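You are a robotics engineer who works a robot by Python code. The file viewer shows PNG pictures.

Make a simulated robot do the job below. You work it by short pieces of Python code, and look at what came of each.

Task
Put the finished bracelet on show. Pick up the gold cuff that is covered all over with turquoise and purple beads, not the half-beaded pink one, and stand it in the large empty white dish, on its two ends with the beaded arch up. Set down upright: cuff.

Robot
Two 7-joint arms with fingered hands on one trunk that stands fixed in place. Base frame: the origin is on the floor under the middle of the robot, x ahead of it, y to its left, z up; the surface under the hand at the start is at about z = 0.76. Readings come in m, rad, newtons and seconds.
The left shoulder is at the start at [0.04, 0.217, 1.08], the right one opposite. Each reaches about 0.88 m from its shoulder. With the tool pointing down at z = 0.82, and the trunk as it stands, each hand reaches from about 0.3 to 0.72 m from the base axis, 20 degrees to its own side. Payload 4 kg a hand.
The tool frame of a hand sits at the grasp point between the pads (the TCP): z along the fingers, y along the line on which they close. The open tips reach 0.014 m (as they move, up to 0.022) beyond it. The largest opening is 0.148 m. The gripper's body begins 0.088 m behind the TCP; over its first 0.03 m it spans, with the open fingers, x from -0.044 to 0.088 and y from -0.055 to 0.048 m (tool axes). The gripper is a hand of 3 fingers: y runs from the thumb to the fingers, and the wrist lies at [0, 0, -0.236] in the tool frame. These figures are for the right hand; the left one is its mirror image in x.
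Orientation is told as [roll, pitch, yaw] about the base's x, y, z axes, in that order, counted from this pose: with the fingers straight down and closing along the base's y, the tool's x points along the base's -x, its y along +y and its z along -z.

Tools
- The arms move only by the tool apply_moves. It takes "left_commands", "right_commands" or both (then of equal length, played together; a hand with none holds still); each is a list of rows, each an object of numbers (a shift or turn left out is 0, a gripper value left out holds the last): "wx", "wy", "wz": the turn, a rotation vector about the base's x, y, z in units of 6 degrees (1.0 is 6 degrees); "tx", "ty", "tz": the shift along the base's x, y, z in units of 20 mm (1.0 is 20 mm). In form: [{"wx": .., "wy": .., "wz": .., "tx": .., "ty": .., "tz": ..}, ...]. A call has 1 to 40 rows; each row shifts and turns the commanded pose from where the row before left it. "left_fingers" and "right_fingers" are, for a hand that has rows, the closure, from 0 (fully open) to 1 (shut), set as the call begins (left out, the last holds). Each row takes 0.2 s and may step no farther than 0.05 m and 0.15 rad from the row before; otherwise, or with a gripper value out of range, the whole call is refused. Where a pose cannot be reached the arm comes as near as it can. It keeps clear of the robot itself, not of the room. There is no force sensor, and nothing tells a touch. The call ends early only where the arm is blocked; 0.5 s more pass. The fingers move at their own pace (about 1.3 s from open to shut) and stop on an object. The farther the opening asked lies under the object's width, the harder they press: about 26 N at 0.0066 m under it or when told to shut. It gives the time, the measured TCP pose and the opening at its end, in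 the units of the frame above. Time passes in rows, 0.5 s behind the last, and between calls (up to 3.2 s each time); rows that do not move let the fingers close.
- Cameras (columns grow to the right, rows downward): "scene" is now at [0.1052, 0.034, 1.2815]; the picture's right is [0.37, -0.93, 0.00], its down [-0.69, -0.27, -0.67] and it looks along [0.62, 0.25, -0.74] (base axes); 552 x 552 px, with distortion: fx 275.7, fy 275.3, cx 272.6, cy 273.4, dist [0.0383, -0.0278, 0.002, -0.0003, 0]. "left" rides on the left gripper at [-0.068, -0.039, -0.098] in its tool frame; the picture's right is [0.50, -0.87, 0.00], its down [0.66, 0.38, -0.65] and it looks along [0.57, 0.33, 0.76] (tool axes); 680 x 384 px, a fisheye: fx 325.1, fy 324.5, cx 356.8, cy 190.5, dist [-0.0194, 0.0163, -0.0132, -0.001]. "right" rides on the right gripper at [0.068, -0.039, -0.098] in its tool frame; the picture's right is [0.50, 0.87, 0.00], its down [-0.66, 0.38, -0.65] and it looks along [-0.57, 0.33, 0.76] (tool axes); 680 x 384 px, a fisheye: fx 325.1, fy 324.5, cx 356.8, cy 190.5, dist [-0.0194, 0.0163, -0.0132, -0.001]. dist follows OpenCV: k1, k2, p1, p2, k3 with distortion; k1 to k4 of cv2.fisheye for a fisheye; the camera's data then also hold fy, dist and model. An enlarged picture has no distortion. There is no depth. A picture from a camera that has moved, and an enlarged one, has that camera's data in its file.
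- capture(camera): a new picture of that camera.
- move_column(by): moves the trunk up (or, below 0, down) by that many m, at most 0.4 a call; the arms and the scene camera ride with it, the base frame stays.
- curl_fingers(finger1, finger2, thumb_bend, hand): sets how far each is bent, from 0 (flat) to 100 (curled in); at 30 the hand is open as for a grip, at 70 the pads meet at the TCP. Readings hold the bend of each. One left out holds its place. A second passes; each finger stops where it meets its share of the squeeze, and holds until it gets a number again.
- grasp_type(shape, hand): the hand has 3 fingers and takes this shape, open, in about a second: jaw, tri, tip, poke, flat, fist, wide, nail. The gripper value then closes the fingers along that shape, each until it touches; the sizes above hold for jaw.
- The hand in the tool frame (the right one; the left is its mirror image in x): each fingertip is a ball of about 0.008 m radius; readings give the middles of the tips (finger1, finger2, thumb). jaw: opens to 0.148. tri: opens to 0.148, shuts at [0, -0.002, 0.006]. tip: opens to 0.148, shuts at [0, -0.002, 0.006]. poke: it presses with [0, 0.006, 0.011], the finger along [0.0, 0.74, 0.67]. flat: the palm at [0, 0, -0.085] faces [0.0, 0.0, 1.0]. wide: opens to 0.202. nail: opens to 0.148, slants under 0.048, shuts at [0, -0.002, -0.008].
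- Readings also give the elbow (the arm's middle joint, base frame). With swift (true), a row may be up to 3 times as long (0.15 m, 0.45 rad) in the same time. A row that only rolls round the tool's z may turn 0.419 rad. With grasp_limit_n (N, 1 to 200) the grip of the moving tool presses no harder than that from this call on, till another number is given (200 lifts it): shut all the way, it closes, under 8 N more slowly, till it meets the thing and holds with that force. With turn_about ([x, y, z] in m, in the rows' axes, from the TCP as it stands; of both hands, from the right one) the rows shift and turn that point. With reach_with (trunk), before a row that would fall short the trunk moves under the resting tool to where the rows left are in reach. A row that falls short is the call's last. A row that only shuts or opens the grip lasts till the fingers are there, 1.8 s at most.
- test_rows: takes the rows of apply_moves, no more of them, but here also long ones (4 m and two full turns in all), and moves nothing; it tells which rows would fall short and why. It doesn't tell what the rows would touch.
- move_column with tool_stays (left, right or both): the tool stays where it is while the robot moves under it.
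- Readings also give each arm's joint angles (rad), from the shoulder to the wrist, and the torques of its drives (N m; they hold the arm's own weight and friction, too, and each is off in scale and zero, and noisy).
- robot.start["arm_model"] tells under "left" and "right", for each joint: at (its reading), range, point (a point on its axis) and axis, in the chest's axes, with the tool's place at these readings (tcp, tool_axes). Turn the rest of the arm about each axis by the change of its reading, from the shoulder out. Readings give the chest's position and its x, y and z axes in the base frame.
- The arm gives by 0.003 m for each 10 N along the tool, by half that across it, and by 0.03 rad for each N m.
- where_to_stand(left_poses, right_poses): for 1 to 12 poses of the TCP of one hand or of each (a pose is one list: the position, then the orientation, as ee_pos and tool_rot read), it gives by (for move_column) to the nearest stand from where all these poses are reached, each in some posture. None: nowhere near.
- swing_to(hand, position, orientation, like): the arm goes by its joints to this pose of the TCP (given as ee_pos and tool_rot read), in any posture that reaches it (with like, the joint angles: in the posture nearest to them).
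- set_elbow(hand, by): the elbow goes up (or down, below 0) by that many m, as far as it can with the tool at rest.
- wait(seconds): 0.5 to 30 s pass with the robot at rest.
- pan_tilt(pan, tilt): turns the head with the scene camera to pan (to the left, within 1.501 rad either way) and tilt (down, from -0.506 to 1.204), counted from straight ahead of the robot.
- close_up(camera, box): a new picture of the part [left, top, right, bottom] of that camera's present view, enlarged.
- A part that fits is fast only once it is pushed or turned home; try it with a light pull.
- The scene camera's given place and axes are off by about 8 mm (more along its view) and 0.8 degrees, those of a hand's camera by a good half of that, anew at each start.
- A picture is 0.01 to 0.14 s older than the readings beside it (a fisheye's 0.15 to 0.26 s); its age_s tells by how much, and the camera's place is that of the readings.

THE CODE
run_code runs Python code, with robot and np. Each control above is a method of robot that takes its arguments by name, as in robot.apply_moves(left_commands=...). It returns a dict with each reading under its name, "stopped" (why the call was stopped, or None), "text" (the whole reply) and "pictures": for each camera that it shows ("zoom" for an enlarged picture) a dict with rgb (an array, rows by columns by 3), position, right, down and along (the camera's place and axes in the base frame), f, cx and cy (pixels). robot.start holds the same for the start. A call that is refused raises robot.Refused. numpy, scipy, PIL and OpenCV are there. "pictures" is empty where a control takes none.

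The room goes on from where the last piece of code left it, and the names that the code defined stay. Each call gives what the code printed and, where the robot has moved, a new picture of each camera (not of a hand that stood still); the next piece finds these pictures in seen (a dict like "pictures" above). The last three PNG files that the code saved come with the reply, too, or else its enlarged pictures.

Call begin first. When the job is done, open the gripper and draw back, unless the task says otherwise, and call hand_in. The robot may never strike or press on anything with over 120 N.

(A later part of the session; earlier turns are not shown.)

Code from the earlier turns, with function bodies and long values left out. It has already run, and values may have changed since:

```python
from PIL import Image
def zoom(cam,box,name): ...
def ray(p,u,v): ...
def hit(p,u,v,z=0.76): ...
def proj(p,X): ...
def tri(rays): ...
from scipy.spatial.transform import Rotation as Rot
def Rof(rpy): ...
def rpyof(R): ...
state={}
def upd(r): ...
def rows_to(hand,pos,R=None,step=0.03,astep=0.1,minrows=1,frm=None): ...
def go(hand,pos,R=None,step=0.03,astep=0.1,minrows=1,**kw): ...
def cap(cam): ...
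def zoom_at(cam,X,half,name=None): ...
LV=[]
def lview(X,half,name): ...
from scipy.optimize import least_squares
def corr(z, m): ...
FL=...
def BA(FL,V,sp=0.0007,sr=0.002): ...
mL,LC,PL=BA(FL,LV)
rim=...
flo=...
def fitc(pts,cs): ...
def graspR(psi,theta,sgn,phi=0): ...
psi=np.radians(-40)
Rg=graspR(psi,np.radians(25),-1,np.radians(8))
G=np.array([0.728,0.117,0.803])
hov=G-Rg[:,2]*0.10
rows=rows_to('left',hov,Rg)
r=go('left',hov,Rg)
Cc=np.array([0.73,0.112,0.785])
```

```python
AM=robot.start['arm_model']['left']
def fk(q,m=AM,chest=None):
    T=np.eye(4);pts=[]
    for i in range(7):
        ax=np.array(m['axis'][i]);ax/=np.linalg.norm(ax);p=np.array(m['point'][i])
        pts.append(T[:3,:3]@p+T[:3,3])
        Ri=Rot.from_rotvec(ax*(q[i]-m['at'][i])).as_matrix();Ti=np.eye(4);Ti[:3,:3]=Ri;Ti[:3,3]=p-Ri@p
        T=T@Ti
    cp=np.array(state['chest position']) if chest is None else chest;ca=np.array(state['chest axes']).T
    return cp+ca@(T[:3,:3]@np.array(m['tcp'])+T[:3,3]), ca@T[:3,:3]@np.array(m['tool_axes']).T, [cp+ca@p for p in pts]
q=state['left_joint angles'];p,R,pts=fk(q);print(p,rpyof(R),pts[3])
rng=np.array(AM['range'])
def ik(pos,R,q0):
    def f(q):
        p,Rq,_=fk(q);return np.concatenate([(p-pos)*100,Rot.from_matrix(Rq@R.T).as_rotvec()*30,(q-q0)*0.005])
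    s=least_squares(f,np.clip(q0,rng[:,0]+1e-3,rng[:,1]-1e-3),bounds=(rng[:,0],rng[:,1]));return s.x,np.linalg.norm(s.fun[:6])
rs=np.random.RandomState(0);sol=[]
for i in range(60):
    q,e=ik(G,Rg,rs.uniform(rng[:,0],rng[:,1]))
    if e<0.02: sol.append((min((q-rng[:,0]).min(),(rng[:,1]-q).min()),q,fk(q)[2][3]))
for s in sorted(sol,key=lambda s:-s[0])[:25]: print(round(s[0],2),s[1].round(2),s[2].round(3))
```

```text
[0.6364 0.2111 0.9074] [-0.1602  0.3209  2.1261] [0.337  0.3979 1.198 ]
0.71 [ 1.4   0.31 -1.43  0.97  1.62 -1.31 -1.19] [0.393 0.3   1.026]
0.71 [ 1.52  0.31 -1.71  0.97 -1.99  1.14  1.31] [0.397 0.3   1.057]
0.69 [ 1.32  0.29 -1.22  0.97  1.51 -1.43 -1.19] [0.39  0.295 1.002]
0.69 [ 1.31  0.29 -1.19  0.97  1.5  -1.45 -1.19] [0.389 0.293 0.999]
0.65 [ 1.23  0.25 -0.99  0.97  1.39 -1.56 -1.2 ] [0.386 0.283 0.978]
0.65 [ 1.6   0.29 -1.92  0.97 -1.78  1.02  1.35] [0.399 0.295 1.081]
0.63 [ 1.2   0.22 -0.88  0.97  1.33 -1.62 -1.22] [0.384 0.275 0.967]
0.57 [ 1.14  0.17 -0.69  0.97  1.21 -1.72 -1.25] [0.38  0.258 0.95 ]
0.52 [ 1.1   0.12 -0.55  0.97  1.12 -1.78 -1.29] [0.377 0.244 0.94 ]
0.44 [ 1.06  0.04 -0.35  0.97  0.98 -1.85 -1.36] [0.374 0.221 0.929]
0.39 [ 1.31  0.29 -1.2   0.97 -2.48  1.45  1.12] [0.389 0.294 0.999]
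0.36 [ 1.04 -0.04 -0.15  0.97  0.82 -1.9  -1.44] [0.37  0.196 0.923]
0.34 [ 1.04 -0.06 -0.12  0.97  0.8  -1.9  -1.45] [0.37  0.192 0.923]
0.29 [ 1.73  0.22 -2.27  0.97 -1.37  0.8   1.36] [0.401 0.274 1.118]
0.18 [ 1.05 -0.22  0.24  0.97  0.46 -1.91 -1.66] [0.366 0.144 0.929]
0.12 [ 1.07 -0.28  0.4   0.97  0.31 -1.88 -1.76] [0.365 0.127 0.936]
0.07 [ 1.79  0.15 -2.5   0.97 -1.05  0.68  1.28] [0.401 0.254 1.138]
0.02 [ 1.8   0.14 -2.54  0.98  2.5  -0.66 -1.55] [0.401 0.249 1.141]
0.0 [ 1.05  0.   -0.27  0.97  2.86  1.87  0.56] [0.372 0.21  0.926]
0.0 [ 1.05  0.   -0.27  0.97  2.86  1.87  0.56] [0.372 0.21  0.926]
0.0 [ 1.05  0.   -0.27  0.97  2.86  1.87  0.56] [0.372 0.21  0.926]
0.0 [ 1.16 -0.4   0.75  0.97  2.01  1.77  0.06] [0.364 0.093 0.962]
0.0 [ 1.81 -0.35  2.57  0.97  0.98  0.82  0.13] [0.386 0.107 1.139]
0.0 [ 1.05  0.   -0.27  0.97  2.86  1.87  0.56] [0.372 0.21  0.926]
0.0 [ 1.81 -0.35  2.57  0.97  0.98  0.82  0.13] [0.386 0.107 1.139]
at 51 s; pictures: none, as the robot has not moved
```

```python
r=go('left',[0.52,0.40,1.0],Rof([-0.14,0.4,2.2]))
print(r['left_joint angles'])
ims=[]
for pan,tilt in [(0.2,0.0),(1.2,0.2)]:
    upd(robot.pan_tilt(pan=pan,tilt=tilt)); ims.append(cap('scene')['rgb'])
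Image.fromarray(np.hstack(ims)).save('z1.png')
upd(robot.pan_tilt(pan=0.377,tilt=0.831))
qA=np.array([1.52,0.31,-1.71,0.97,-1.99,1.14,1.31])
for dpsi in [-30,0,30,60,90]:
    Rp=Rot.from_euler('z',dpsi,degrees=True).as_matrix()@Rg
    q=qA.copy()
    for t in np.linspace(0,1,8):
        q,e=ik(G*(1-t)+t*np.array([0.44,0.405,0.81]),Rot.from_euler('z',dpsi*t,degrees=True).as_matrix()@Rg,q)
    print(dpsi,q.round(2),round(e,3),fk(q)[2][3])
```

```text
left [0.5204 0.4016 1.0001] [-0.144  0.399  2.202] open 0.147 elbow [0.1711, 0.5388, 1.1991]
[-0.712, 2.005, 0.834, 1.67, -1.569, 1.407, 0.658]
-30 [ 1.57  1.45 -1.76  1.88 -1.71  1.16  0.41] 0.0 [0.1158 0.5749 1.0743]
0 [ 1.59  1.48 -1.8   2.09 -2.1   1.11  1.28] 0.0 [0.1041 0.5772 1.0747]
30 [ 1.6   1.4  -1.83  2.22 -2.5   1.36  2.  ] 0.0 [0.1318 0.5712 1.0754]
60 [ 1.64  1.24 -1.87  2.23 -2.69  1.72  2.5 ] 0.0 [0.1867 0.5524 1.0809]
90 [ 1.66  1.08 -1.9   2.11 -2.67  1.99  2.89] 0.0 [0.2383 0.5248 1.0885]
at 59 s; pictures: scene, left, z1.png
```

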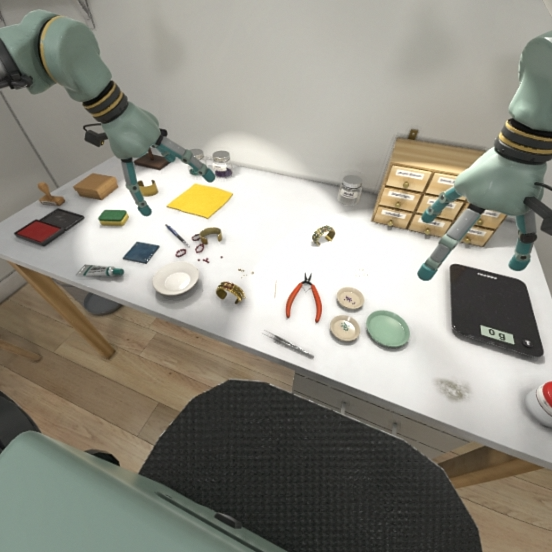

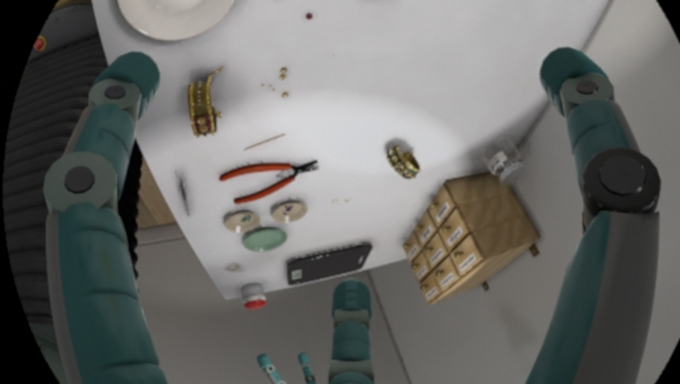

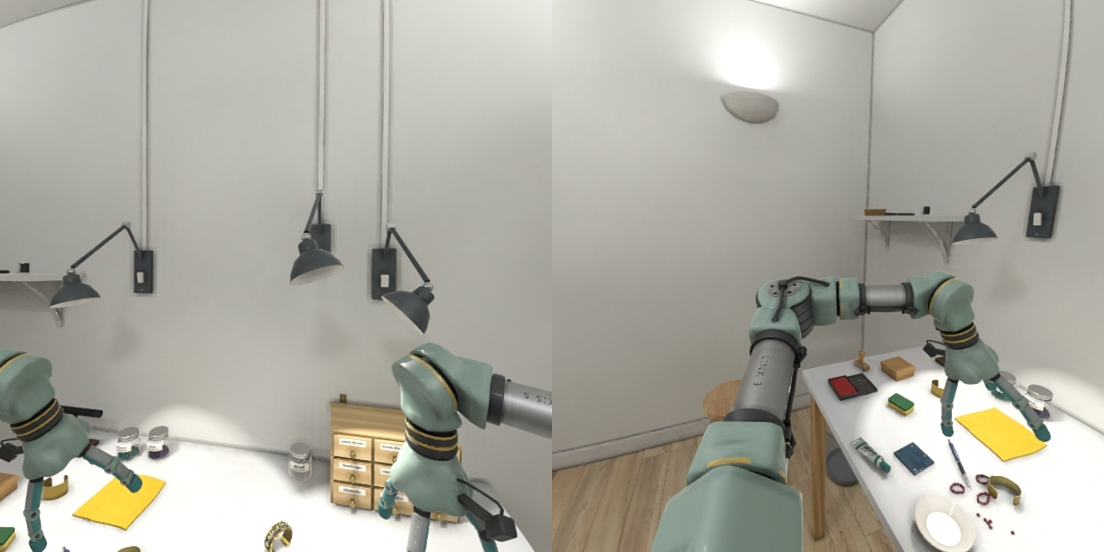

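```python
q0=np.array(state['left_joint angles'])
pT=np.array([0.46,0.40,0.97]);RT=Rof([-0.14,0.4,2.2])
qT,e=ik(pT,RT,np.array([1.7,1.4,-1.9,2.0,-1.9,1.2,0.9]));print(qT.round(2),e)
path=[]
for t in np.linspace(0,1,9):
    p,R,pts=fk(q0*(1-t)+qT*t);path.append(p);print(p,'wrist',pts[5],'elbow',pts[3])
path=np.array(path)
if path[:,2].min()>0.9 and path[:,0].max()<0.62 and path[:,2].max()<1.12:
    r=upd(robot.swing_to(hand='left',position=list(pT),orientation=list(rpyof(RT)),like=list(qT)));print(r['text'])
```

```text
[ 2.02  1.37 -1.75  1.91 -1.87  1.64  0.71] 9.51374614661406e-07
[0.5165 0.4005 1.0037] wrist [0.4351 0.4533 1.2185] elbow [0.1697 0.5382 1.1985]
[0.4803 0.4655 1.0167] wrist [0.389  0.5006 1.231 ] elbow [0.1162 0.5536 1.2019]
[0.4451 0.507  1.01  ] wrist [0.3486 0.5383 1.2226] elbow [0.0733 0.5661 1.1842]
[0.422  0.5217 0.989 ] wrist [0.3235 0.5606 1.1994] elbow [0.0483 0.5752 1.1536]
[0.4157 0.5118 0.9646] wrist [0.318  0.5646 1.1724] elbow [0.0439 0.5805 1.1202]
[0.4234 0.4843 0.9473] wrist [0.3295 0.5509 1.1529] elbow [0.0581 0.5821 1.0943]
[0.4378 0.4493 0.9427] wrist [0.35   0.5234 1.1483] elbow [0.0842 0.5802 1.0838]
[0.4516 0.4179 0.951 ] wrist [0.3695 0.4885 1.1603] elbow [0.1127 0.5754 1.0925]
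[0.46 0.4  0.97] wrist [0.38   0.454  1.1849] elbow [0.1338 0.5685 1.1194]
time_s: 64.7
left_ee_pos: [0.4591, 0.4009, 0.9716]
left_tool_rot: [-0.137, 0.397, 2.202]
left_opening: 0.147
left_shape: jaw
left_bend: [30.0, 30.0, 31.0]
left_fingertips: [[-0.0715, 0.0409, 0.0065], [0.0711, 0.0412, 0.0061], [-0.0001, -0.0823, 0.0058]]
left_joint angles: [1.787, 1.388, -1.489, 1.932, -1.93, 1.689, 0.709]
left_joint torques: [10.17, -3.42, 6.0, -0.97, -0.08, -0.11, -0.03]
left_elbow: [0.1343, 0.5698, 1.1119]
right_ee_pos: [0.5185, -0.1214, 1.0004]
right_tool_rot: [-0.003, 0.0, -0.003]
right_opening: 0.1478
right_shape: jaw
right_bend: [30.0, 30.0, 30.0]
right_fingertips: [[0.0707, 0.0411, 0.0066], [-0.072, 0.041, 0.0058], [-0.0003, -0.0821, 0.0063]]
right_joint angles: [1.93, 0.466, -1.663, 1.552, -1.927, 2.021, 1.983]
right_joint torques: [12.25, 1.76, 6.27, -2.18, -0.06, -0.41, 0.01]
right_elbow: [0.3576, -0.3526, 1.205]
trunk travel left (down, up): [-0.25, 0.256]
chest position: [0.0036, 0.0014, 1.0891]
chest axes: [[1.0, 0.0, -0.004], [0.0, 1.0, -0.0014], [0.004, 0.0014, 1.0]]
head pan, tilt: [0.379, 0.831]
at 65 s; pictures: scene, left
```

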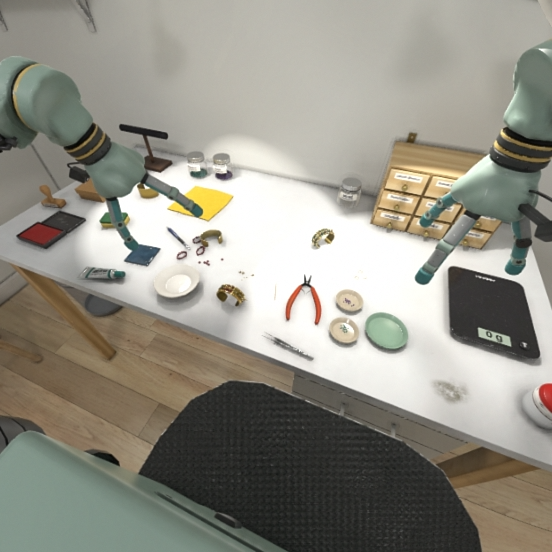

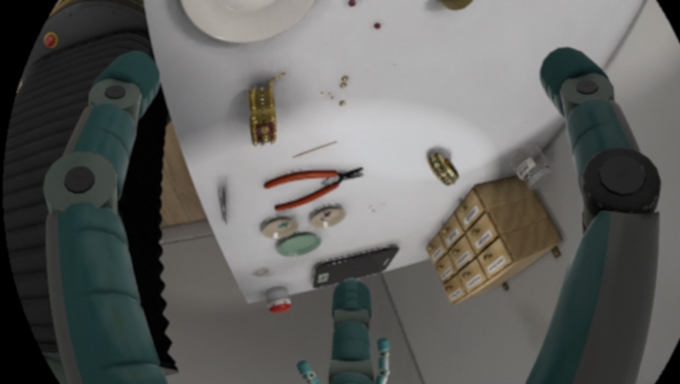

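```python
D=np.array([0.44,0.4045,0.77])
r=go('left',[0.42,0.44,0.94],Rof([-0.1,0.15,2.44])); lview(D,130,'z1.png')
r=go('left',[0.41,0.44,0.88],Rg); lview(D,170,'z2.png')
print(r['left_joint angles'])
r=go('left',[0.44,0.36,0.88],Rof([0,0.1,1.7])); lview(D,170,'z3.png')
print(len(LV))
```

```text
left [0.4199 0.4395 0.9392] [-0.1    0.157  2.439] open 0.147 elbow [0.1305, 0.5686, 1.1059]
left [0.4118 0.4401 0.8816] [-0.138  0.429  2.444] open 0.147 elbow [0.0537, 0.5844, 1.08]
[1.655, 1.613, -1.599, 2.112, -1.998, 1.384, 1.023]
left [0.4387 0.3602 0.8779] [-0.005  0.1    1.696] open 0.147 elbow [0.2049, 0.5412, 1.1081]
7
at 70 s; pictures: scene, left, z1.png, z2.png, z3.png
```

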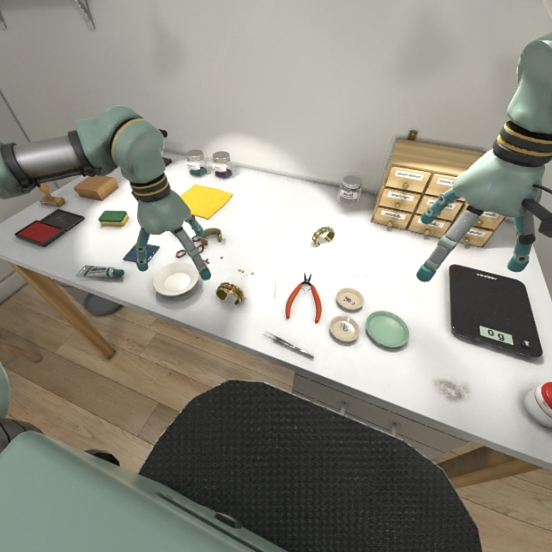

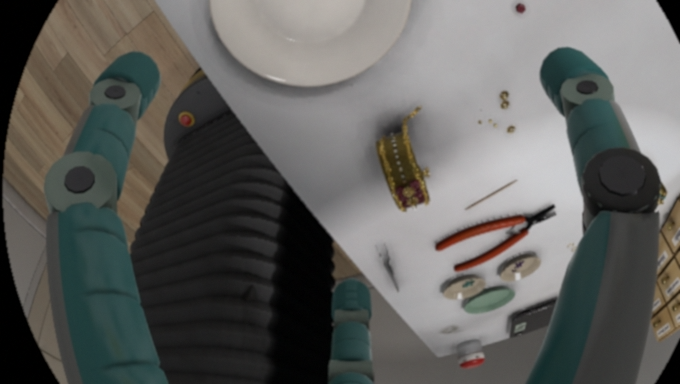

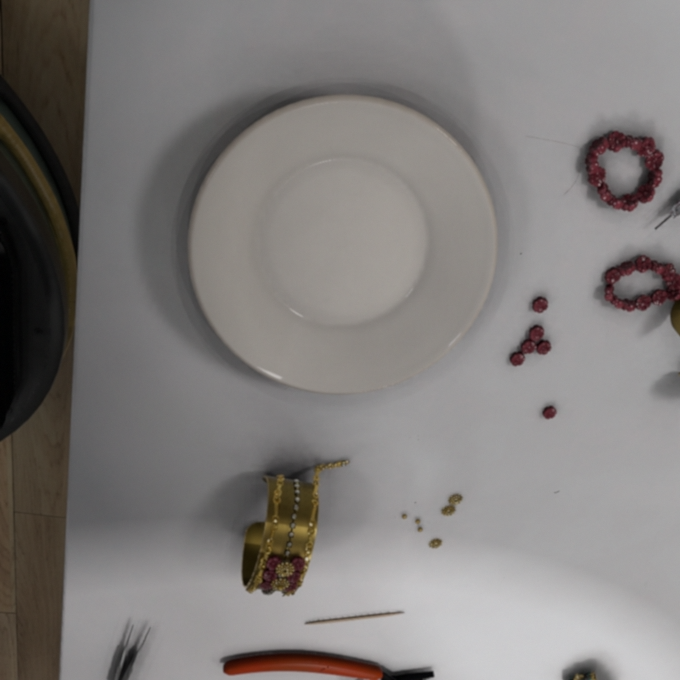

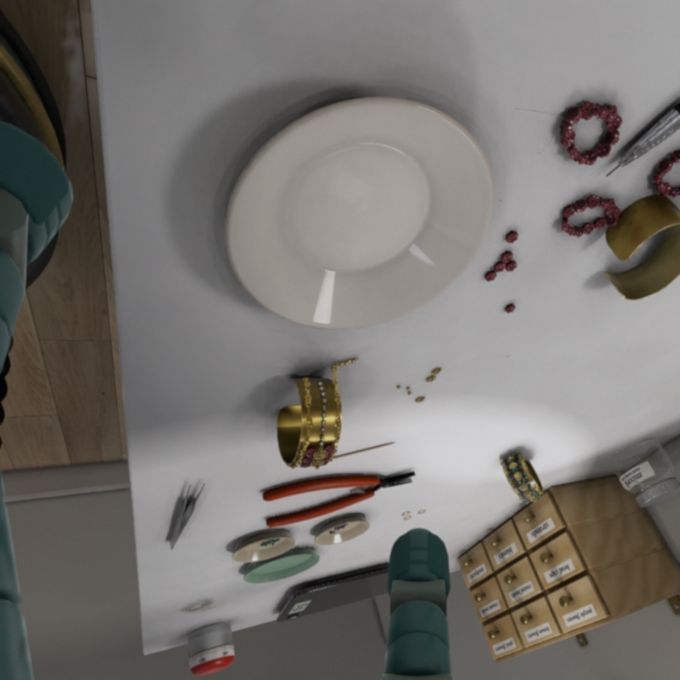

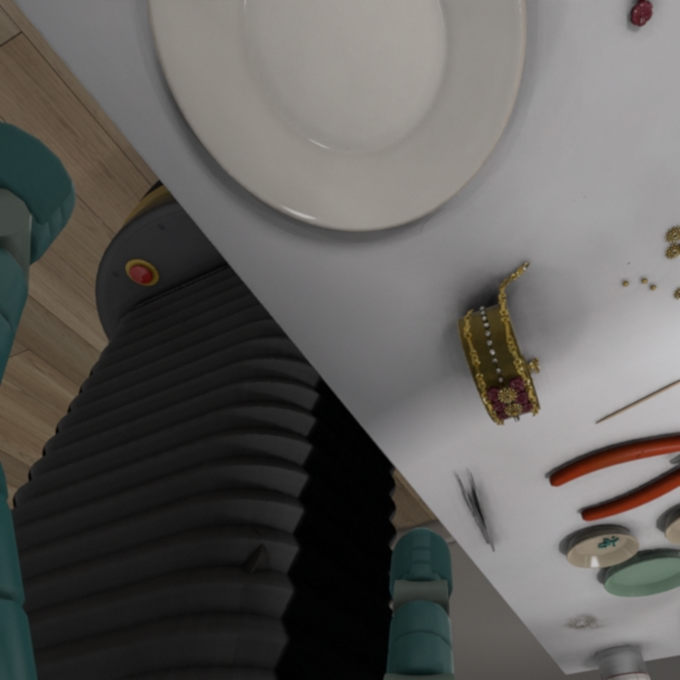

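```python
FL['dot'].update({4:(521,254)});FL['A'].update({4:(540,304),5:(512,236)});FL['B'].update({4:(537,333),5:(507,257)});FL['C'].update({4:(529,347),5:(500,266)})
FL['hair'].update({4:(527,136),5:(517,109)});FL['ch'].update({4:(349,461),5:(356,359),6:(527,264)})
FL['F']={4:(549,412),5:(510,308),6:(641,12)}
FL['g1']={4:(404,516),5:(398,387),6:(625,283)};FL['g2']={4:(418,521),5:(408,388),6:(644,281)};FL['g3']={4:(421,529),5:(410,392),6:(653,287)}
FL['tp']={4:(306,622),6:(597,422)}
mL,LC,PL=BA(FL,LV)
rim.update({4:[(188,250),(497,240),(342,95),(345,393)],5:[(226,225),(493,195),(380,97),(335,328)],6:[(150,10),(527,20),(355,231)]})
flo.update({4:[(259,240),(428,240),(342,157),(340,326)],5:[(281,215),(431,198),(365,143),(345,271)],6:[(243,20),(445,35),(350,152)]})
print(fitc(rim,LC));print(fitc(flo,LC))
r=go('left',[0.55,0.27,0.92],Rg)
r=go('left',G-Rg[:,2]*0.09,Rg);print(r['left_joint angles']);lview(Cc,80,'z1.png')
R2=Rot.from_euler('z',-35,degrees=True).as_matrix()@Rg
r=go('left',G-R2[:,2]*0.09,R2);lview(Cc,80,'z2.png')
R3=Rot.from_euler('z',35,degrees=True).as_matrix()@Rg
r=go('left',G-R3[:,2]*0.09,R3);lview(Cc,80,'z3.png')
```

```text
cost 173.601107651072 mount [-0.0059 -0.0108  0.0024  0.0071  0.0034  0.0078] sd [0.0039 0.0043 0.0044 0.0011 0.0019 0.0019]
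dot [0.5103 0.4198 0.7676] [0.0009 0.0006 0.003 ]
A [0.5284 0.4021 0.7691] [0.001  0.0006 0.0029]
B [0.5333 0.3893 0.7694] [0.0011 0.0006 0.0029]
C [0.533  0.3822 0.7697] [0.0011 0.0006 0.0029]
wc [0.4646 0.5229 0.7705] [0.0009 0.0013 0.0031]
ws [0.4734 0.5329 0.7753] [0.001  0.0014 0.003 ]
ch [0.4728 0.2984 0.7697] [0.0008 0.0011 0.0031]
hair [0.492  0.4601 0.7685] [0.0008 0.0008 0.0029]
F [0.5213 0.3852 0.8136] [0.0013 0.001  0.0028]
g1 [0.5157 0.2643 0.767 ] [0.0016 0.0028 0.0038]
g2 [0.5248 0.2618 0.767 ] [0.0017 0.0029 0.0039]
g3 [0.5287 0.2562 0.7671] [0.0018 0.0031 0.004 ]
tp [0.4862 0.1575 0.764 ] [0.0019 0.0068 0.0056]
(array([0.439 , 0.4052, 0.7918, 0.0547]), array([-0.1746, -0.2006, -0.4968, -0.1717, -1.6859,  1.1843, -0.1078,
        0.3391, -0.285 , -0.5337, -0.0425,  1.3347,  0.2194, -0.509 ,
        0.9695, -1.6069, -0.591 ,  0.4126,  0.4355,  0.5117, -2.5139,
        3.2225,  0.29  ]))
(array([0.4392, 0.4056, 0.7768, 0.0319]), array([-0.6593, -0.4673, -0.1812,  2.0002, -1.1462,  0.7309,  0.9138,
        0.7531, -0.2785, -0.041 , -0.1974, -1.6234, -0.1842, -0.8331,
        0.9792, -0.5018,  0.4619,  0.3362, -0.9296,  0.2333, -1.6414,
        2.3972, -0.121 ]))
left [0.5503 0.2698 0.9211] [-0.138  0.439  2.445] open 0.147 elbow [0.2596, 0.5089, 1.0954]
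left [0.6929 0.132  0.8833] [-0.138  0.437  2.445] open 0.147 elbow [0.3789, 0.3559, 1.08]
[1.56, 0.466, -1.485, 1.293, -2.229, 1.459, 1.337]
left [0.7049 0.15   0.8831] [-0.136  0.437  1.83 ] open 0.147 elbow [0.3844, 0.3426, 1.0786]
left [0.69   0.1088 0.8849] [-0.142  0.439  3.059] open 0.147 elbow [0.3972, 0.2936, 1.0954]
at 80 s; pictures: scene, left, z1.png, z2.png, z3.png
```

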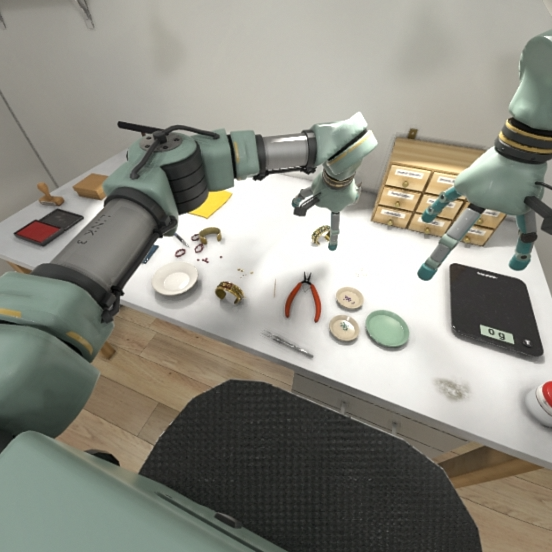

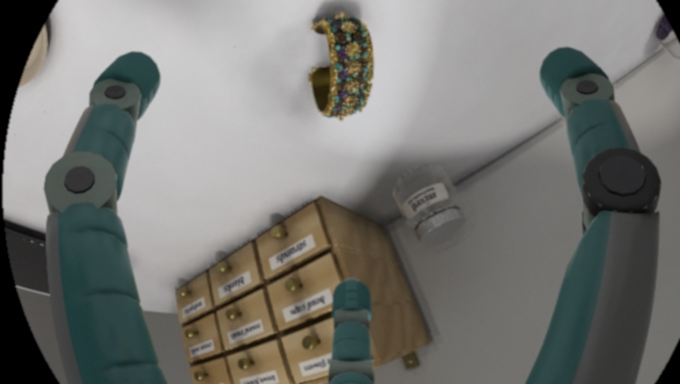

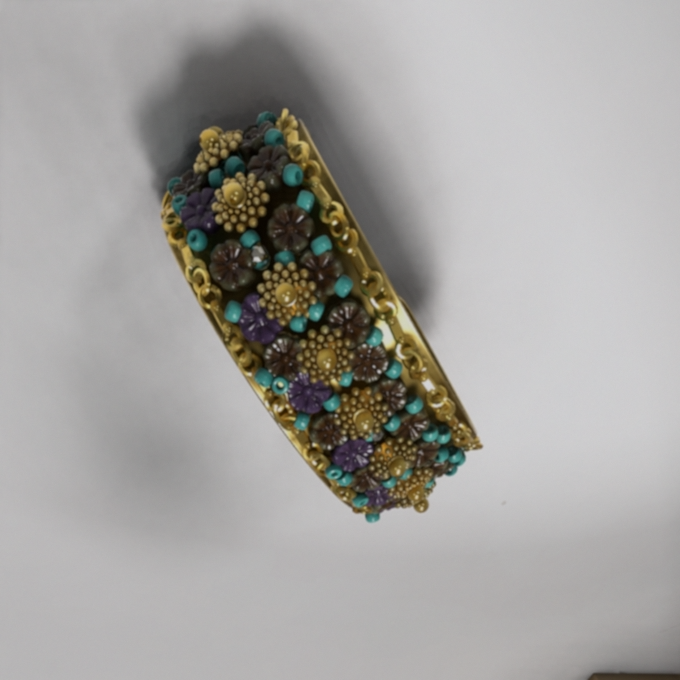

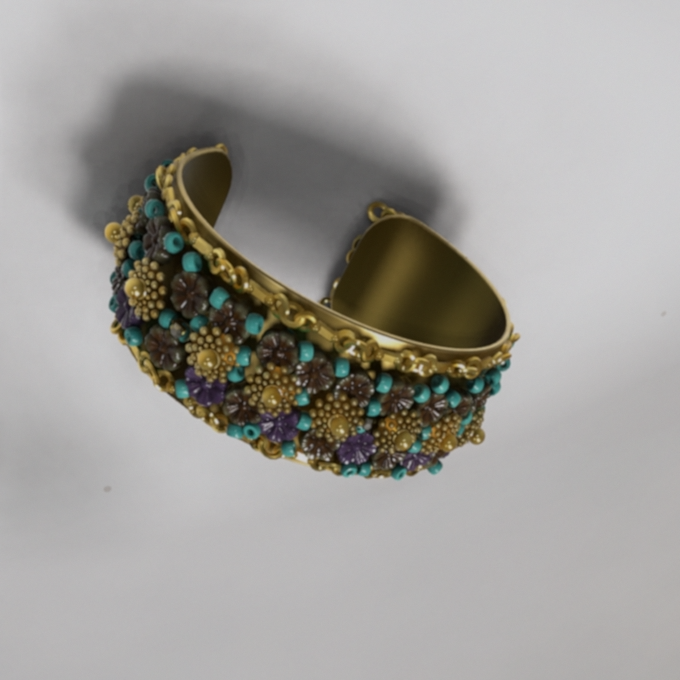

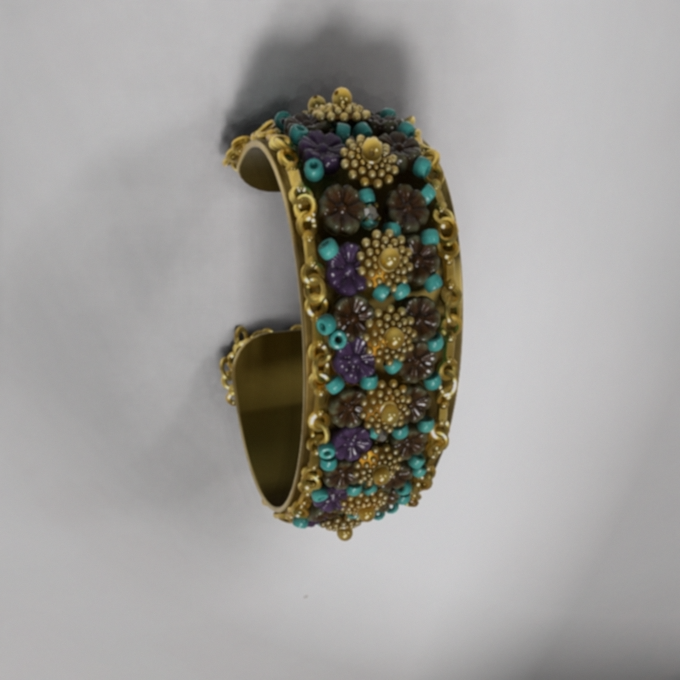

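```python
FL['F']={4:(549,412),5:(510,308)}
FL.update({
'gold9':{7:(210,137),8:(112,232),9:(342,96),3:(201,267)},
'gold8':{7:(233,191),8:(134,288),9:(373,148),3:(224,310)},
'gold7':{7:(286,294),8:(207,362),9:(389,259),3:(266,367)},
'gold6':{7:(327,361),8:(271,398),9:(394,339),3:(305,402)},
'gold5':{7:(365,421),8:(337,424),9:(390,414),3:(340,432)},
'gold4':{7:(400,468),8:(402,442),9:(380,476),3:(372,450)},
'gold2':{7:(421,506),8:(478,436),9:(345,533)},
'tq_R':{7:(197,240),8:(134,337),9:(314,169),3:(204,341)},
'tq_pair':{7:(264,378),9:(326,325),8:(235,431),3:(265,421)},
'tq_fh':{7:(293,175),8:(174,242),9:(423,166),3:(261,287)},
'tq_b':{7:(305,200),8:(192,262),9:(427,193),3:(272,302)},
'tq_c':{7:(321,245),8:(219,298),9:(430,237),3:(288,331)},
'spot':{8:(107,489),3:(72,441)},
'spot2':{7:(504,502),8:(663,314),9:(306,596),3:(493,401)}})
mL,LC,PL=BA(FL,LV,sp=0.0008,sr=0.003)
print(fitc(rim,LC));print(fitc(flo,LC))
```

```text
cost 26.875291669137592 mount [-0.0061  0.0028  0.0021  0.0031  0.0019  0.009 ] sd [0.0037 0.0041 0.0038 0.0011 0.0018 0.0018]
dot [0.5107 0.4199 0.7661] [0.001  0.0007 0.0032]
A [0.5288 0.4024 0.7673] [0.0011 0.0007 0.0031]
B [0.5338 0.3896 0.7676] [0.0012 0.0007 0.0031]
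C [0.5335 0.3825 0.768 ] [0.0012 0.0007 0.0031]
wc [0.4642 0.5227 0.7682] [0.001  0.0014 0.0033]
ws [0.4729 0.5327 0.7729] [0.001  0.0015 0.0033]
ch [0.4735 0.2982 0.7674] [0.0009 0.0012 0.0033]
hair [0.492  0.4601 0.7662] [0.0009 0.0008 0.0031]
F [0.5609 0.3519 0.7689] [0.0034 0.0028 0.0049]
g1 [0.5151 0.2679 0.7681] [0.0017 0.003  0.0042]
g2 [0.5241 0.2654 0.7681] [0.0019 0.0032 0.0043]
g3 [0.5281 0.2598 0.7681] [0.002  0.0034 0.0044]
tp [0.4866 0.1648 0.7677] [0.0019 0.007  0.0058]
gold9 [0.7023 0.1357 0.7805] [0.0009 0.001  0.0025]
gold8 [0.7023 0.1358 0.7946] [0.0009 0.001  0.0024]
gold7 [0.7085 0.1298 0.8075] [0.0009 0.001  0.0023]
gold6 [0.7156 0.1242 0.8134] [0.0009 0.001  0.0023]
gold5 [0.7239 0.1173 0.8166] [0.0009 0.001  0.0023]
gold4 [0.7333 0.1098 0.8171] [0.001  0.0011 0.0023]
gold2 [0.7481 0.0959 0.8093] [0.0011 0.0012 0.0024]
tq_R [0.6995 0.1274 0.794 ] [0.0008 0.001  0.0024]
tq_pair [0.7089 0.1174 0.81  ] [0.0009 0.001  0.0023]
tq_fh [0.7101 0.1401 0.7943] [0.0009 0.001  0.0024]
tq_b [0.7115 0.1387 0.7977] [0.0009 0.001  0.0024]
tq_c [0.7132 0.1359 0.8035] [0.0009 0.001  0.0024]
spot [0.6811 0.0729 0.7656] [0.0009 0.0018 0.0029]
spot2 [0.8058 0.0633 0.7664] [0.0019 0.0017 0.0029]
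(array([0.4388, 0.4052, 0.7896, 0.0547]), array([ 0.1257, -0.1517, -0.0225, -0.3825, -0.5805,  0.0366, -0.0538,
        0.2778, -0.7214, -0.0611,  0.2087,  1.0765, -0.0631,  0.0657,
        0.1847, -0.2874, -0.2001, -0.356 ,  0.4514,  0.0108, -0.1085,
        0.6279, -0.077 ]))
(array([0.4391, 0.4056, 0.7746, 0.0319]), array([-0.5384, -0.3881,  0.2759,  1.7   , -0.1395, -0.2873,  0.9986,
        0.6524, -0.7894,  0.5104,  0.0822, -1.8899, -0.6278, -0.2478,
        0.1464,  0.5918,  0.8846, -0.3085, -0.808 , -0.1058,  0.8127,
       -0.1597, -0.3649]))
at 80 s; pictures: none, as the robot has not moved
```

```python
from PIL import ImageDraw
def tipsW(hand='left'):
    return np.array(state[hand+'_ee_pos'])+np.array(state[hand+'_fingertips'])@Rof(state[hand+'_tool_rot']).T
def drawball(dr,z,X,rad,col):
    d=X-z['position'];d/=np.linalg.norm(d);e1=np.cross(d,[0,0,1]);e1/=np.linalg.norm(e1);e2=np.cross(d,e1)
    pts=[tuple(proj(z,X+rad*(np.cos(t)*e1+np.sin(t)*e2))) for t in np.linspace(0,2*np.pi,40)]
    dr.line(pts,fill=col,width=1)
r=go('left',G-Rg[:,2]*0.09,Rg)
TV=[]
for i,c in enumerate([0.4,0.75,0.97]):
    upd(robot.apply_moves(left_commands=[{'tx':0}]*4,left_fingers=c))
    z=robot.close_up(camera='left',box=[200,20,500,320])['pictures']['zoom']
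    T=tipsW();TV.append((z,T,dict(state)))
    im=Image.fromarray(z['rgb']);dr=ImageDraw.Draw(im)
    for X in T:
        drawball(dr,z,X,0.008,(255,0,0));drawball(dr,corr(z,mL),X,0.008,(255,255,0))
    im.save(f'z{i+1}.png');print(state['left_fingertips'])
```

```text
left [0.6907 0.1313 0.8825] [-0.138  0.434  2.437] open 0.147 elbow [0.3789, 0.3529, 1.0827]
[[-0.0455, 0.0256, 0.0059], [0.0448, 0.0256, 0.0063], [-0.0003, -0.0527, 0.0062]]
[[-0.0233, 0.0126, 0.0063], [0.023, 0.0129, 0.0055], [-0.0005, -0.0266, 0.0055]]
[[-0.0073, 0.0049, 0.0046], [0.0081, 0.0047, 0.0052], [0.0004, -0.0106, 0.0066]]
at 87 s; pictures: scene, left, z1.png, z2.png, z3.png
```

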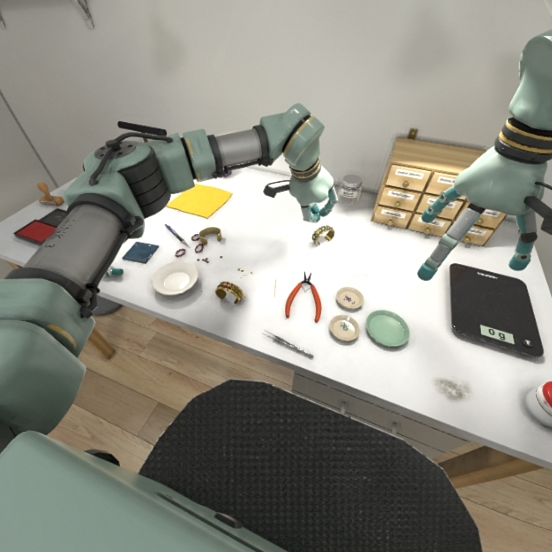

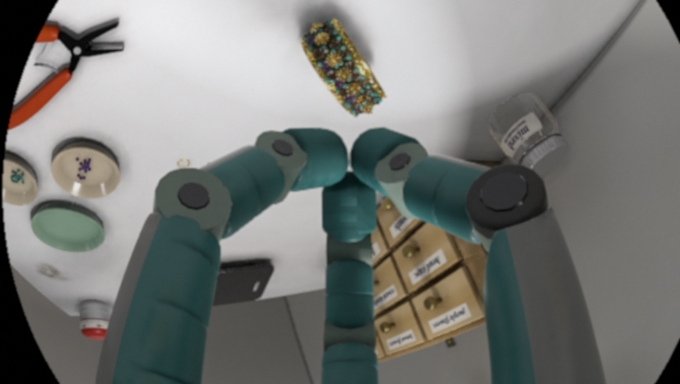

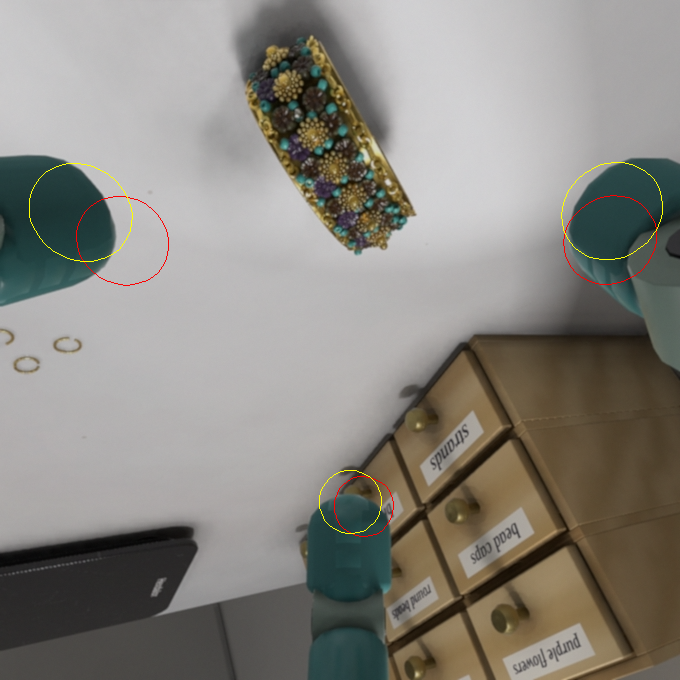

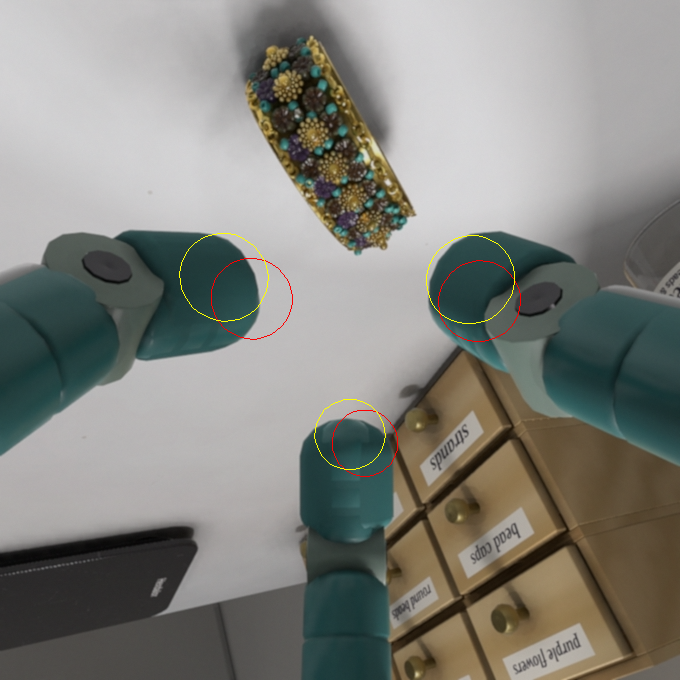

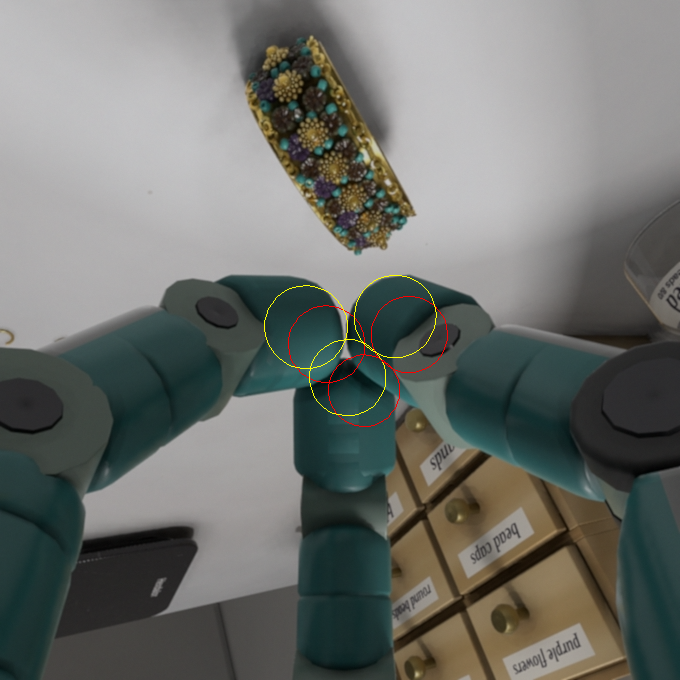

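```python
E_far={8:[(183,170),(183,190),(198,218),(240,257),(290,290),(340,317),(400,338),(450,348),(490,346),(506,328),(498,300),(470,263)],
       7:[(303,122),(330,175),(365,240),(430,350),(460,400),(478,440)],9:[(462,270),(464,320),(460,380),(450,430)],
       3:[(267,245),(290,285),(330,328),(380,375),(420,398),(434,398),(432,380),(405,340)]}
E_near={9:[(268,152),(283,185),(293,230),(300,290),(303,350),(302,420),(297,470),(287,500),(277,508),(265,497),(252,465)],
        7:[(180,265),(215,330),(250,390),(290,445)]}
def frame(ps): return np.array([np.cos(ps),np.sin(ps),0]),np.array([-np.sin(ps),np.cos(ps),0])
def back(cam,uv,c,ps,off):
    a,n=frame(ps);o,d=ray(cam,*uv);t=(off-(o-c)@n)/(d@n);X=o+t*d-c
    return np.array([X@a,X[2]])
tt=np.linspace(-0.9,np.pi+0.9,600)
def curve(x,side):
    cx,cy,zc,ps,A,B,w=x[:7];a,n=frame(ps)
    return np.array([cx,cy,zc])+np.outer(A*np.cos(tt),a)+np.outer(B*np.sin(tt),[0,0,1])+side*w/2*n
def f(x):
    res=[]
    for side,E in [(1,E_far),(-1,E_near)]:
        cv=curve(x,side)
        for i in E:
            for uv in E[i]:
                o,d=ray(LC[i],*uv);dist=np.linalg.norm(np.cross(cv-o,d),axis=1);res.append(dist.min())
    a,n=frame(x[3])
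    for k in ['gold9','gold8','gold7','gold6','gold5','gold4','gold2']: res.append((PL[k]-[x[0],x[1],0])@n)
    return np.array(res)*1000
s=least_squares(f,[0.727,0.114,0.788,psi,0.03,0.022,0.025],x_scale=0.001,diff_step=None,loss='soft_l1');cf=s.x;print(cf,np.degrees(cf[3]));print(s.fun.round(1))
a,n=frame(cf[3])
for k in PL:
    if k[:2] in('go','tq'): X=PL[k]-cf[:3];print(k,np.array([X@a,X@n,X[2]])*1000)
ims=[]
for i in [7,8,9]:
    im=Image.fromarray(LV[i]['rgb']);dr=ImageDraw.Draw(im)
    for side in(1,-1): dr.line([tuple(proj(LC[i],X)) for X in curve(cf,side)[::10]],fill=(255,0,0))
    ims.append(np.array(im)[60:560,80:560])
Image.fromarray(np.hstack(ims)).save('z1.png')
```

```text
[ 0.7292  0.1137  0.789  -0.6858  0.03    0.0228  0.0257] -39.29370401538265
[ 0.   0.1  0.1  0.2  0.3  0.2  0.4  0.4  0.1  0.   0.1  0.2  0.2  0.2
  0.3  0.2  0.1  1.5  0.2  0.1  0.2  0.2  0.3  0.1  0.2  0.2  0.2  0.3
  0.1  0.1  0.1  0.2  0.1  0.1  0.1  0.1  0.2  0.3  0.1  0.5  0.7  0.3
  0.2  0.3  0.2  0.   0.  -0.7 -0.5 -0.6 -0.5 -1.8]
gold9 [-34.6977   0.0095  -8.5609]
gold8 [-34.7659   0.0373   5.5693]
gold7 [-26.1717  -0.6912  18.516 ]
gold6 [-17.1966  -0.5041  24.3329]
gold5 [-6.3834 -0.5707 27.5276]
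gold4 [ 5.6684 -0.4878 28.1074]
gold2 [25.9247 -1.7995 20.2674]
tq_R [-31.6335  -8.2541   4.9937]
tq_pair [-17.9781  -9.9925  21.0087]
tq_fh [-31.5116   8.3321   5.2227]
tq_b [-29.5252   8.0889   8.6548]
tq_c [-26.388    7.031   14.4978]
at 87 s; pictures: z1.png
```

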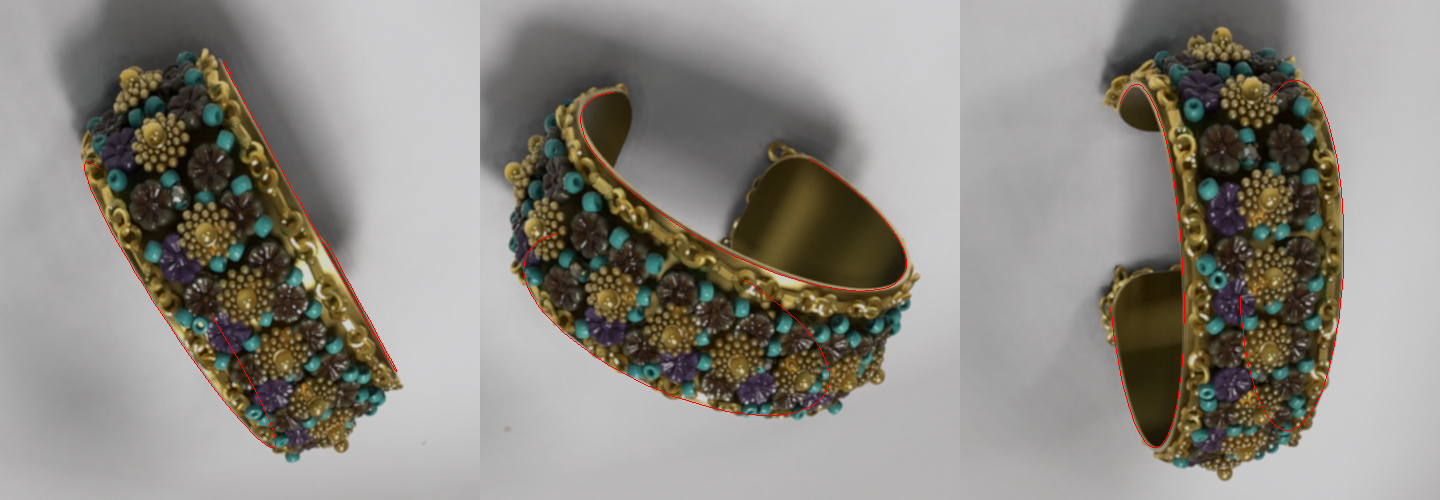

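```python
r=upd(robot.apply_moves(left_commands=[{'tx':0}]*3,left_fingers=0.5,grasp_limit_n=10))
for b in [(65,65,56),(63,63,54),(58,58,48)]:
    r=upd(robot.curl_fingers(finger1=b[0],finger2=b[1],thumb_bend=b[2],hand='left'));print(b,r['left_bend'],r['left_fingertips'],r['left_opening'])
c0=cf[:3].copy();psi=cf[3];A,B,W=cf[4:7];a,n=frame(psi)
def plan(theta,off=0.001,fx=0.014,fy=0.0082):
    def tips(x):
        R=graspR(psi,theta,-1,x[3]);T=np.array([[-fx,fy,0.006],[fx,fy,0.006],[0,x[4],0.006]])
        return x[:3]+T@R.T,R
    def f(x):
        T,R=tips(x);res=[]
        for X,sd in zip(T,[-1,-1,1]):
            X=X-c0;res+=[X@n-sd*(W/2+0.008),(np.hypot(X@a/(A+off),X[2]/(B+off))-1)*0.026]
        return np.array(res)*1000
    s=least_squares(f,[0.71,0.11,0.815,0.07,-0.034],x_scale=0.001)
    T,R=tips(s.x);print('pos',s.x[:3],'phi',np.degrees(s.x[3]),'thumb',s.x[4],s.cost);print(np.stack([(T-c0)@a,(T-c0)@n,(T-c0)[:,2]],1)*1000)
    return s.x[:3],R
Gp,Rg=plan(np.radians(22))
pre=Gp-Rg[:,2]*0.045
print(robot.test_rows(left_commands=rows_to('left',pre,Rg)+rows_to('left',Gp,Rg,frm=(pre,Rg))+rows_to('left',Gp+[0,0,0.07],Rg,frm=(Gp,Rg)))['text'])
r=go('right',[0.58,-0.08,0.87],Rof([0,0,0.1]))
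```

```text
(65, 65, 56) [59.0, 58.0, 55.0] [[-0.024, 0.0137, 0.0088], [0.0252, 0.0133, 0.0084], [0.0002, -0.0339, 0.0063]] 0.0393
(63, 63, 54) [63.0, 63.0, 54.0] [[-0.0184, 0.0103, 0.0064], [0.0182, 0.0099, 0.0063], [0.0003, -0.0371, 0.0067]] 0.0363
(58, 58, 48) [57.0, 57.0, 48.0] [[-0.0267, 0.0168, 0.0061], [0.0284, 0.0162, 0.0063], [-0.0003, -0.0483, 0.0058]] 0.0545
pos [0.7091 0.1132 0.8137] phi 4.061319336558832 thumb -0.0335565043209676 1.176693468509437e-26
[[-25.7202 -20.8258  13.356 ]
 [  0.2409 -20.8258  23.8449]
 [-13.8475  20.8258  21.3425]]
every row is in reach
left fingertips at the last pose, as now bent (base frame): [[0.682, 0.116, 0.867], [0.721, 0.083, 0.888], [0.74, 0.15, 0.882]]
right [ 0.5769 -0.081   0.8694] [0.002 0.001 0.104] open 0.1478 elbow [0.3981, -0.2958, 1.1219]
at 94 s; pictures: scene, right, left
```

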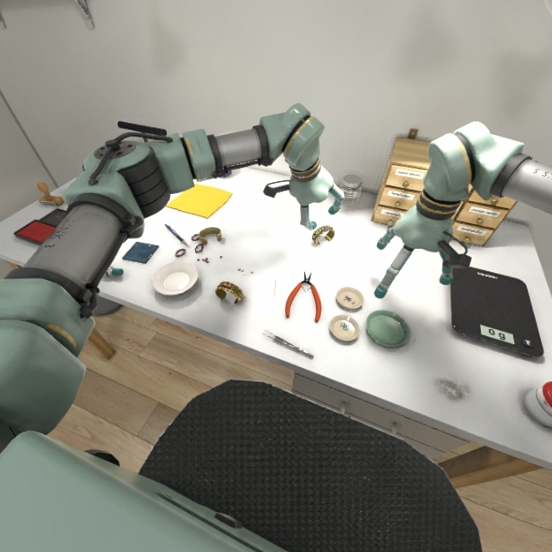

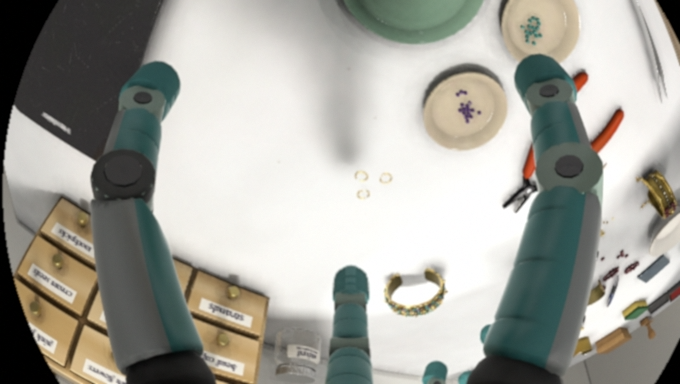

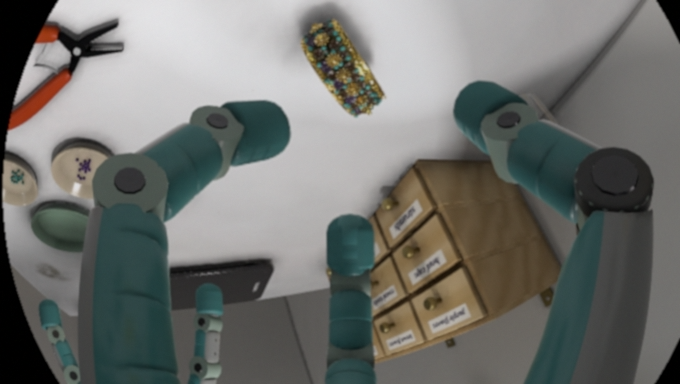

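```python
for b in [(65,65,56),None,(67,67,60),None,(58,58,48),None]:
    r=upd(robot.curl_fingers(finger1=b[0],finger2=b[1],thumb_bend=b[2],hand='left') if b else robot.wait(seconds=1));print(b,r['left_bend'],r['left_fingertips'],r['left_opening'])
az=np.radians(36)
Rr=Rot.from_rotvec(np.radians(22)*np.array([np.sin(az),-np.cos(az),0])).as_matrix()@Rof([0,0,0.1])
r=go('right',[0.62,-0.06,0.85],Rr)
r=go('left',pre,Rg,step=0.015)
def overlay(name,half=110,cuff=True):
    Xc=np.array(state['left_ee_pos'])+Rof(state['left_tool_rot'])@np.array([0,-0.01,0.02])
    p,z=zoom_at('left',Xc,half);zc=corr(z,mL);im=Image.fromarray(z['rgb']);dr=ImageDraw.Draw(im)
    if cuff:
        for side in(1,-1): dr.line([tuple(proj(zc,X)) for X in curve(cf,side)[::10]],fill=(255,0,0))
    for X in tipsW(): drawball(dr,zc,X,0.008,(255,255,0))
    im.save(name);z['ee']=np.array(state['left_ee_pos']); z['rot']=np.array(state['left_tool_rot']);return z
def rel():
    T=tipsW();print('tips a,n,z mm\n',(np.stack([(T-c0)@a,(T-c0)@n,(T-c0)[:,2]],1)*1000).round(1))
o1=overlay('z1.png');rel()
p,zr=zoom_at('right',c0+[0,0,0.02],65);Image.fromarray(zr['rgb'][::-1,::-1]).save('z2.png')
```

```text
(65, 65, 56) [65.0, 64.0, 56.0] [[-0.0146, 0.009, 0.0068], [0.0149, 0.009, 0.0068], [0.0003, -0.0337, 0.0058]] 0.0306
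None [65.0, 65.0, 56.0] [[-0.0146, 0.009, 0.0068], [0.0149, 0.009, 0.0068], [0.0003, -0.0337, 0.0058]] 0.0304
(67, 67, 60) [67.0, 67.0, 60.0] [[-0.0122, 0.0072, 0.0062], [0.0116, 0.0071, 0.0057], [0.0002, -0.0265, 0.0053]] 0.0203
None [67.0, 67.0, 60.0] [[-0.0122, 0.0072, 0.0062], [0.0116, 0.0071, 0.0057], [-0.0006, -0.0259, 0.0069]] 0.0204
(58, 58, 48) [60.0, 60.0, 48.0] [[-0.023, 0.0127, 0.0064], [0.0237, 0.0139, 0.0057], [0.0003, -0.0481, 0.0058]] 0.0509
None [57.0, 57.0, 48.0] [[-0.0263, 0.0165, 0.0052], [0.028, 0.0152, 0.0068], [-0.0005, -0.0491, 0.0067]] 0.0553
right [ 0.6204 -0.0586  0.8496] [ 0.204 -0.327  0.071] open 0.1478 elbow [0.3838, -0.3426, 1.0683]
left [0.6936 0.1221 0.8566] [-0.075  0.385  2.454] open 0.0554 elbow [0.3848, 0.3333, 1.07]
tips a,n,z mm
 [[-54.8 -32.1  51.7]
 [ -3.9 -30.8  70.7]
 [-32.1  33.4  64.6]]
at 103 s; pictures: scene, right, left, z1.png, z2.png
```

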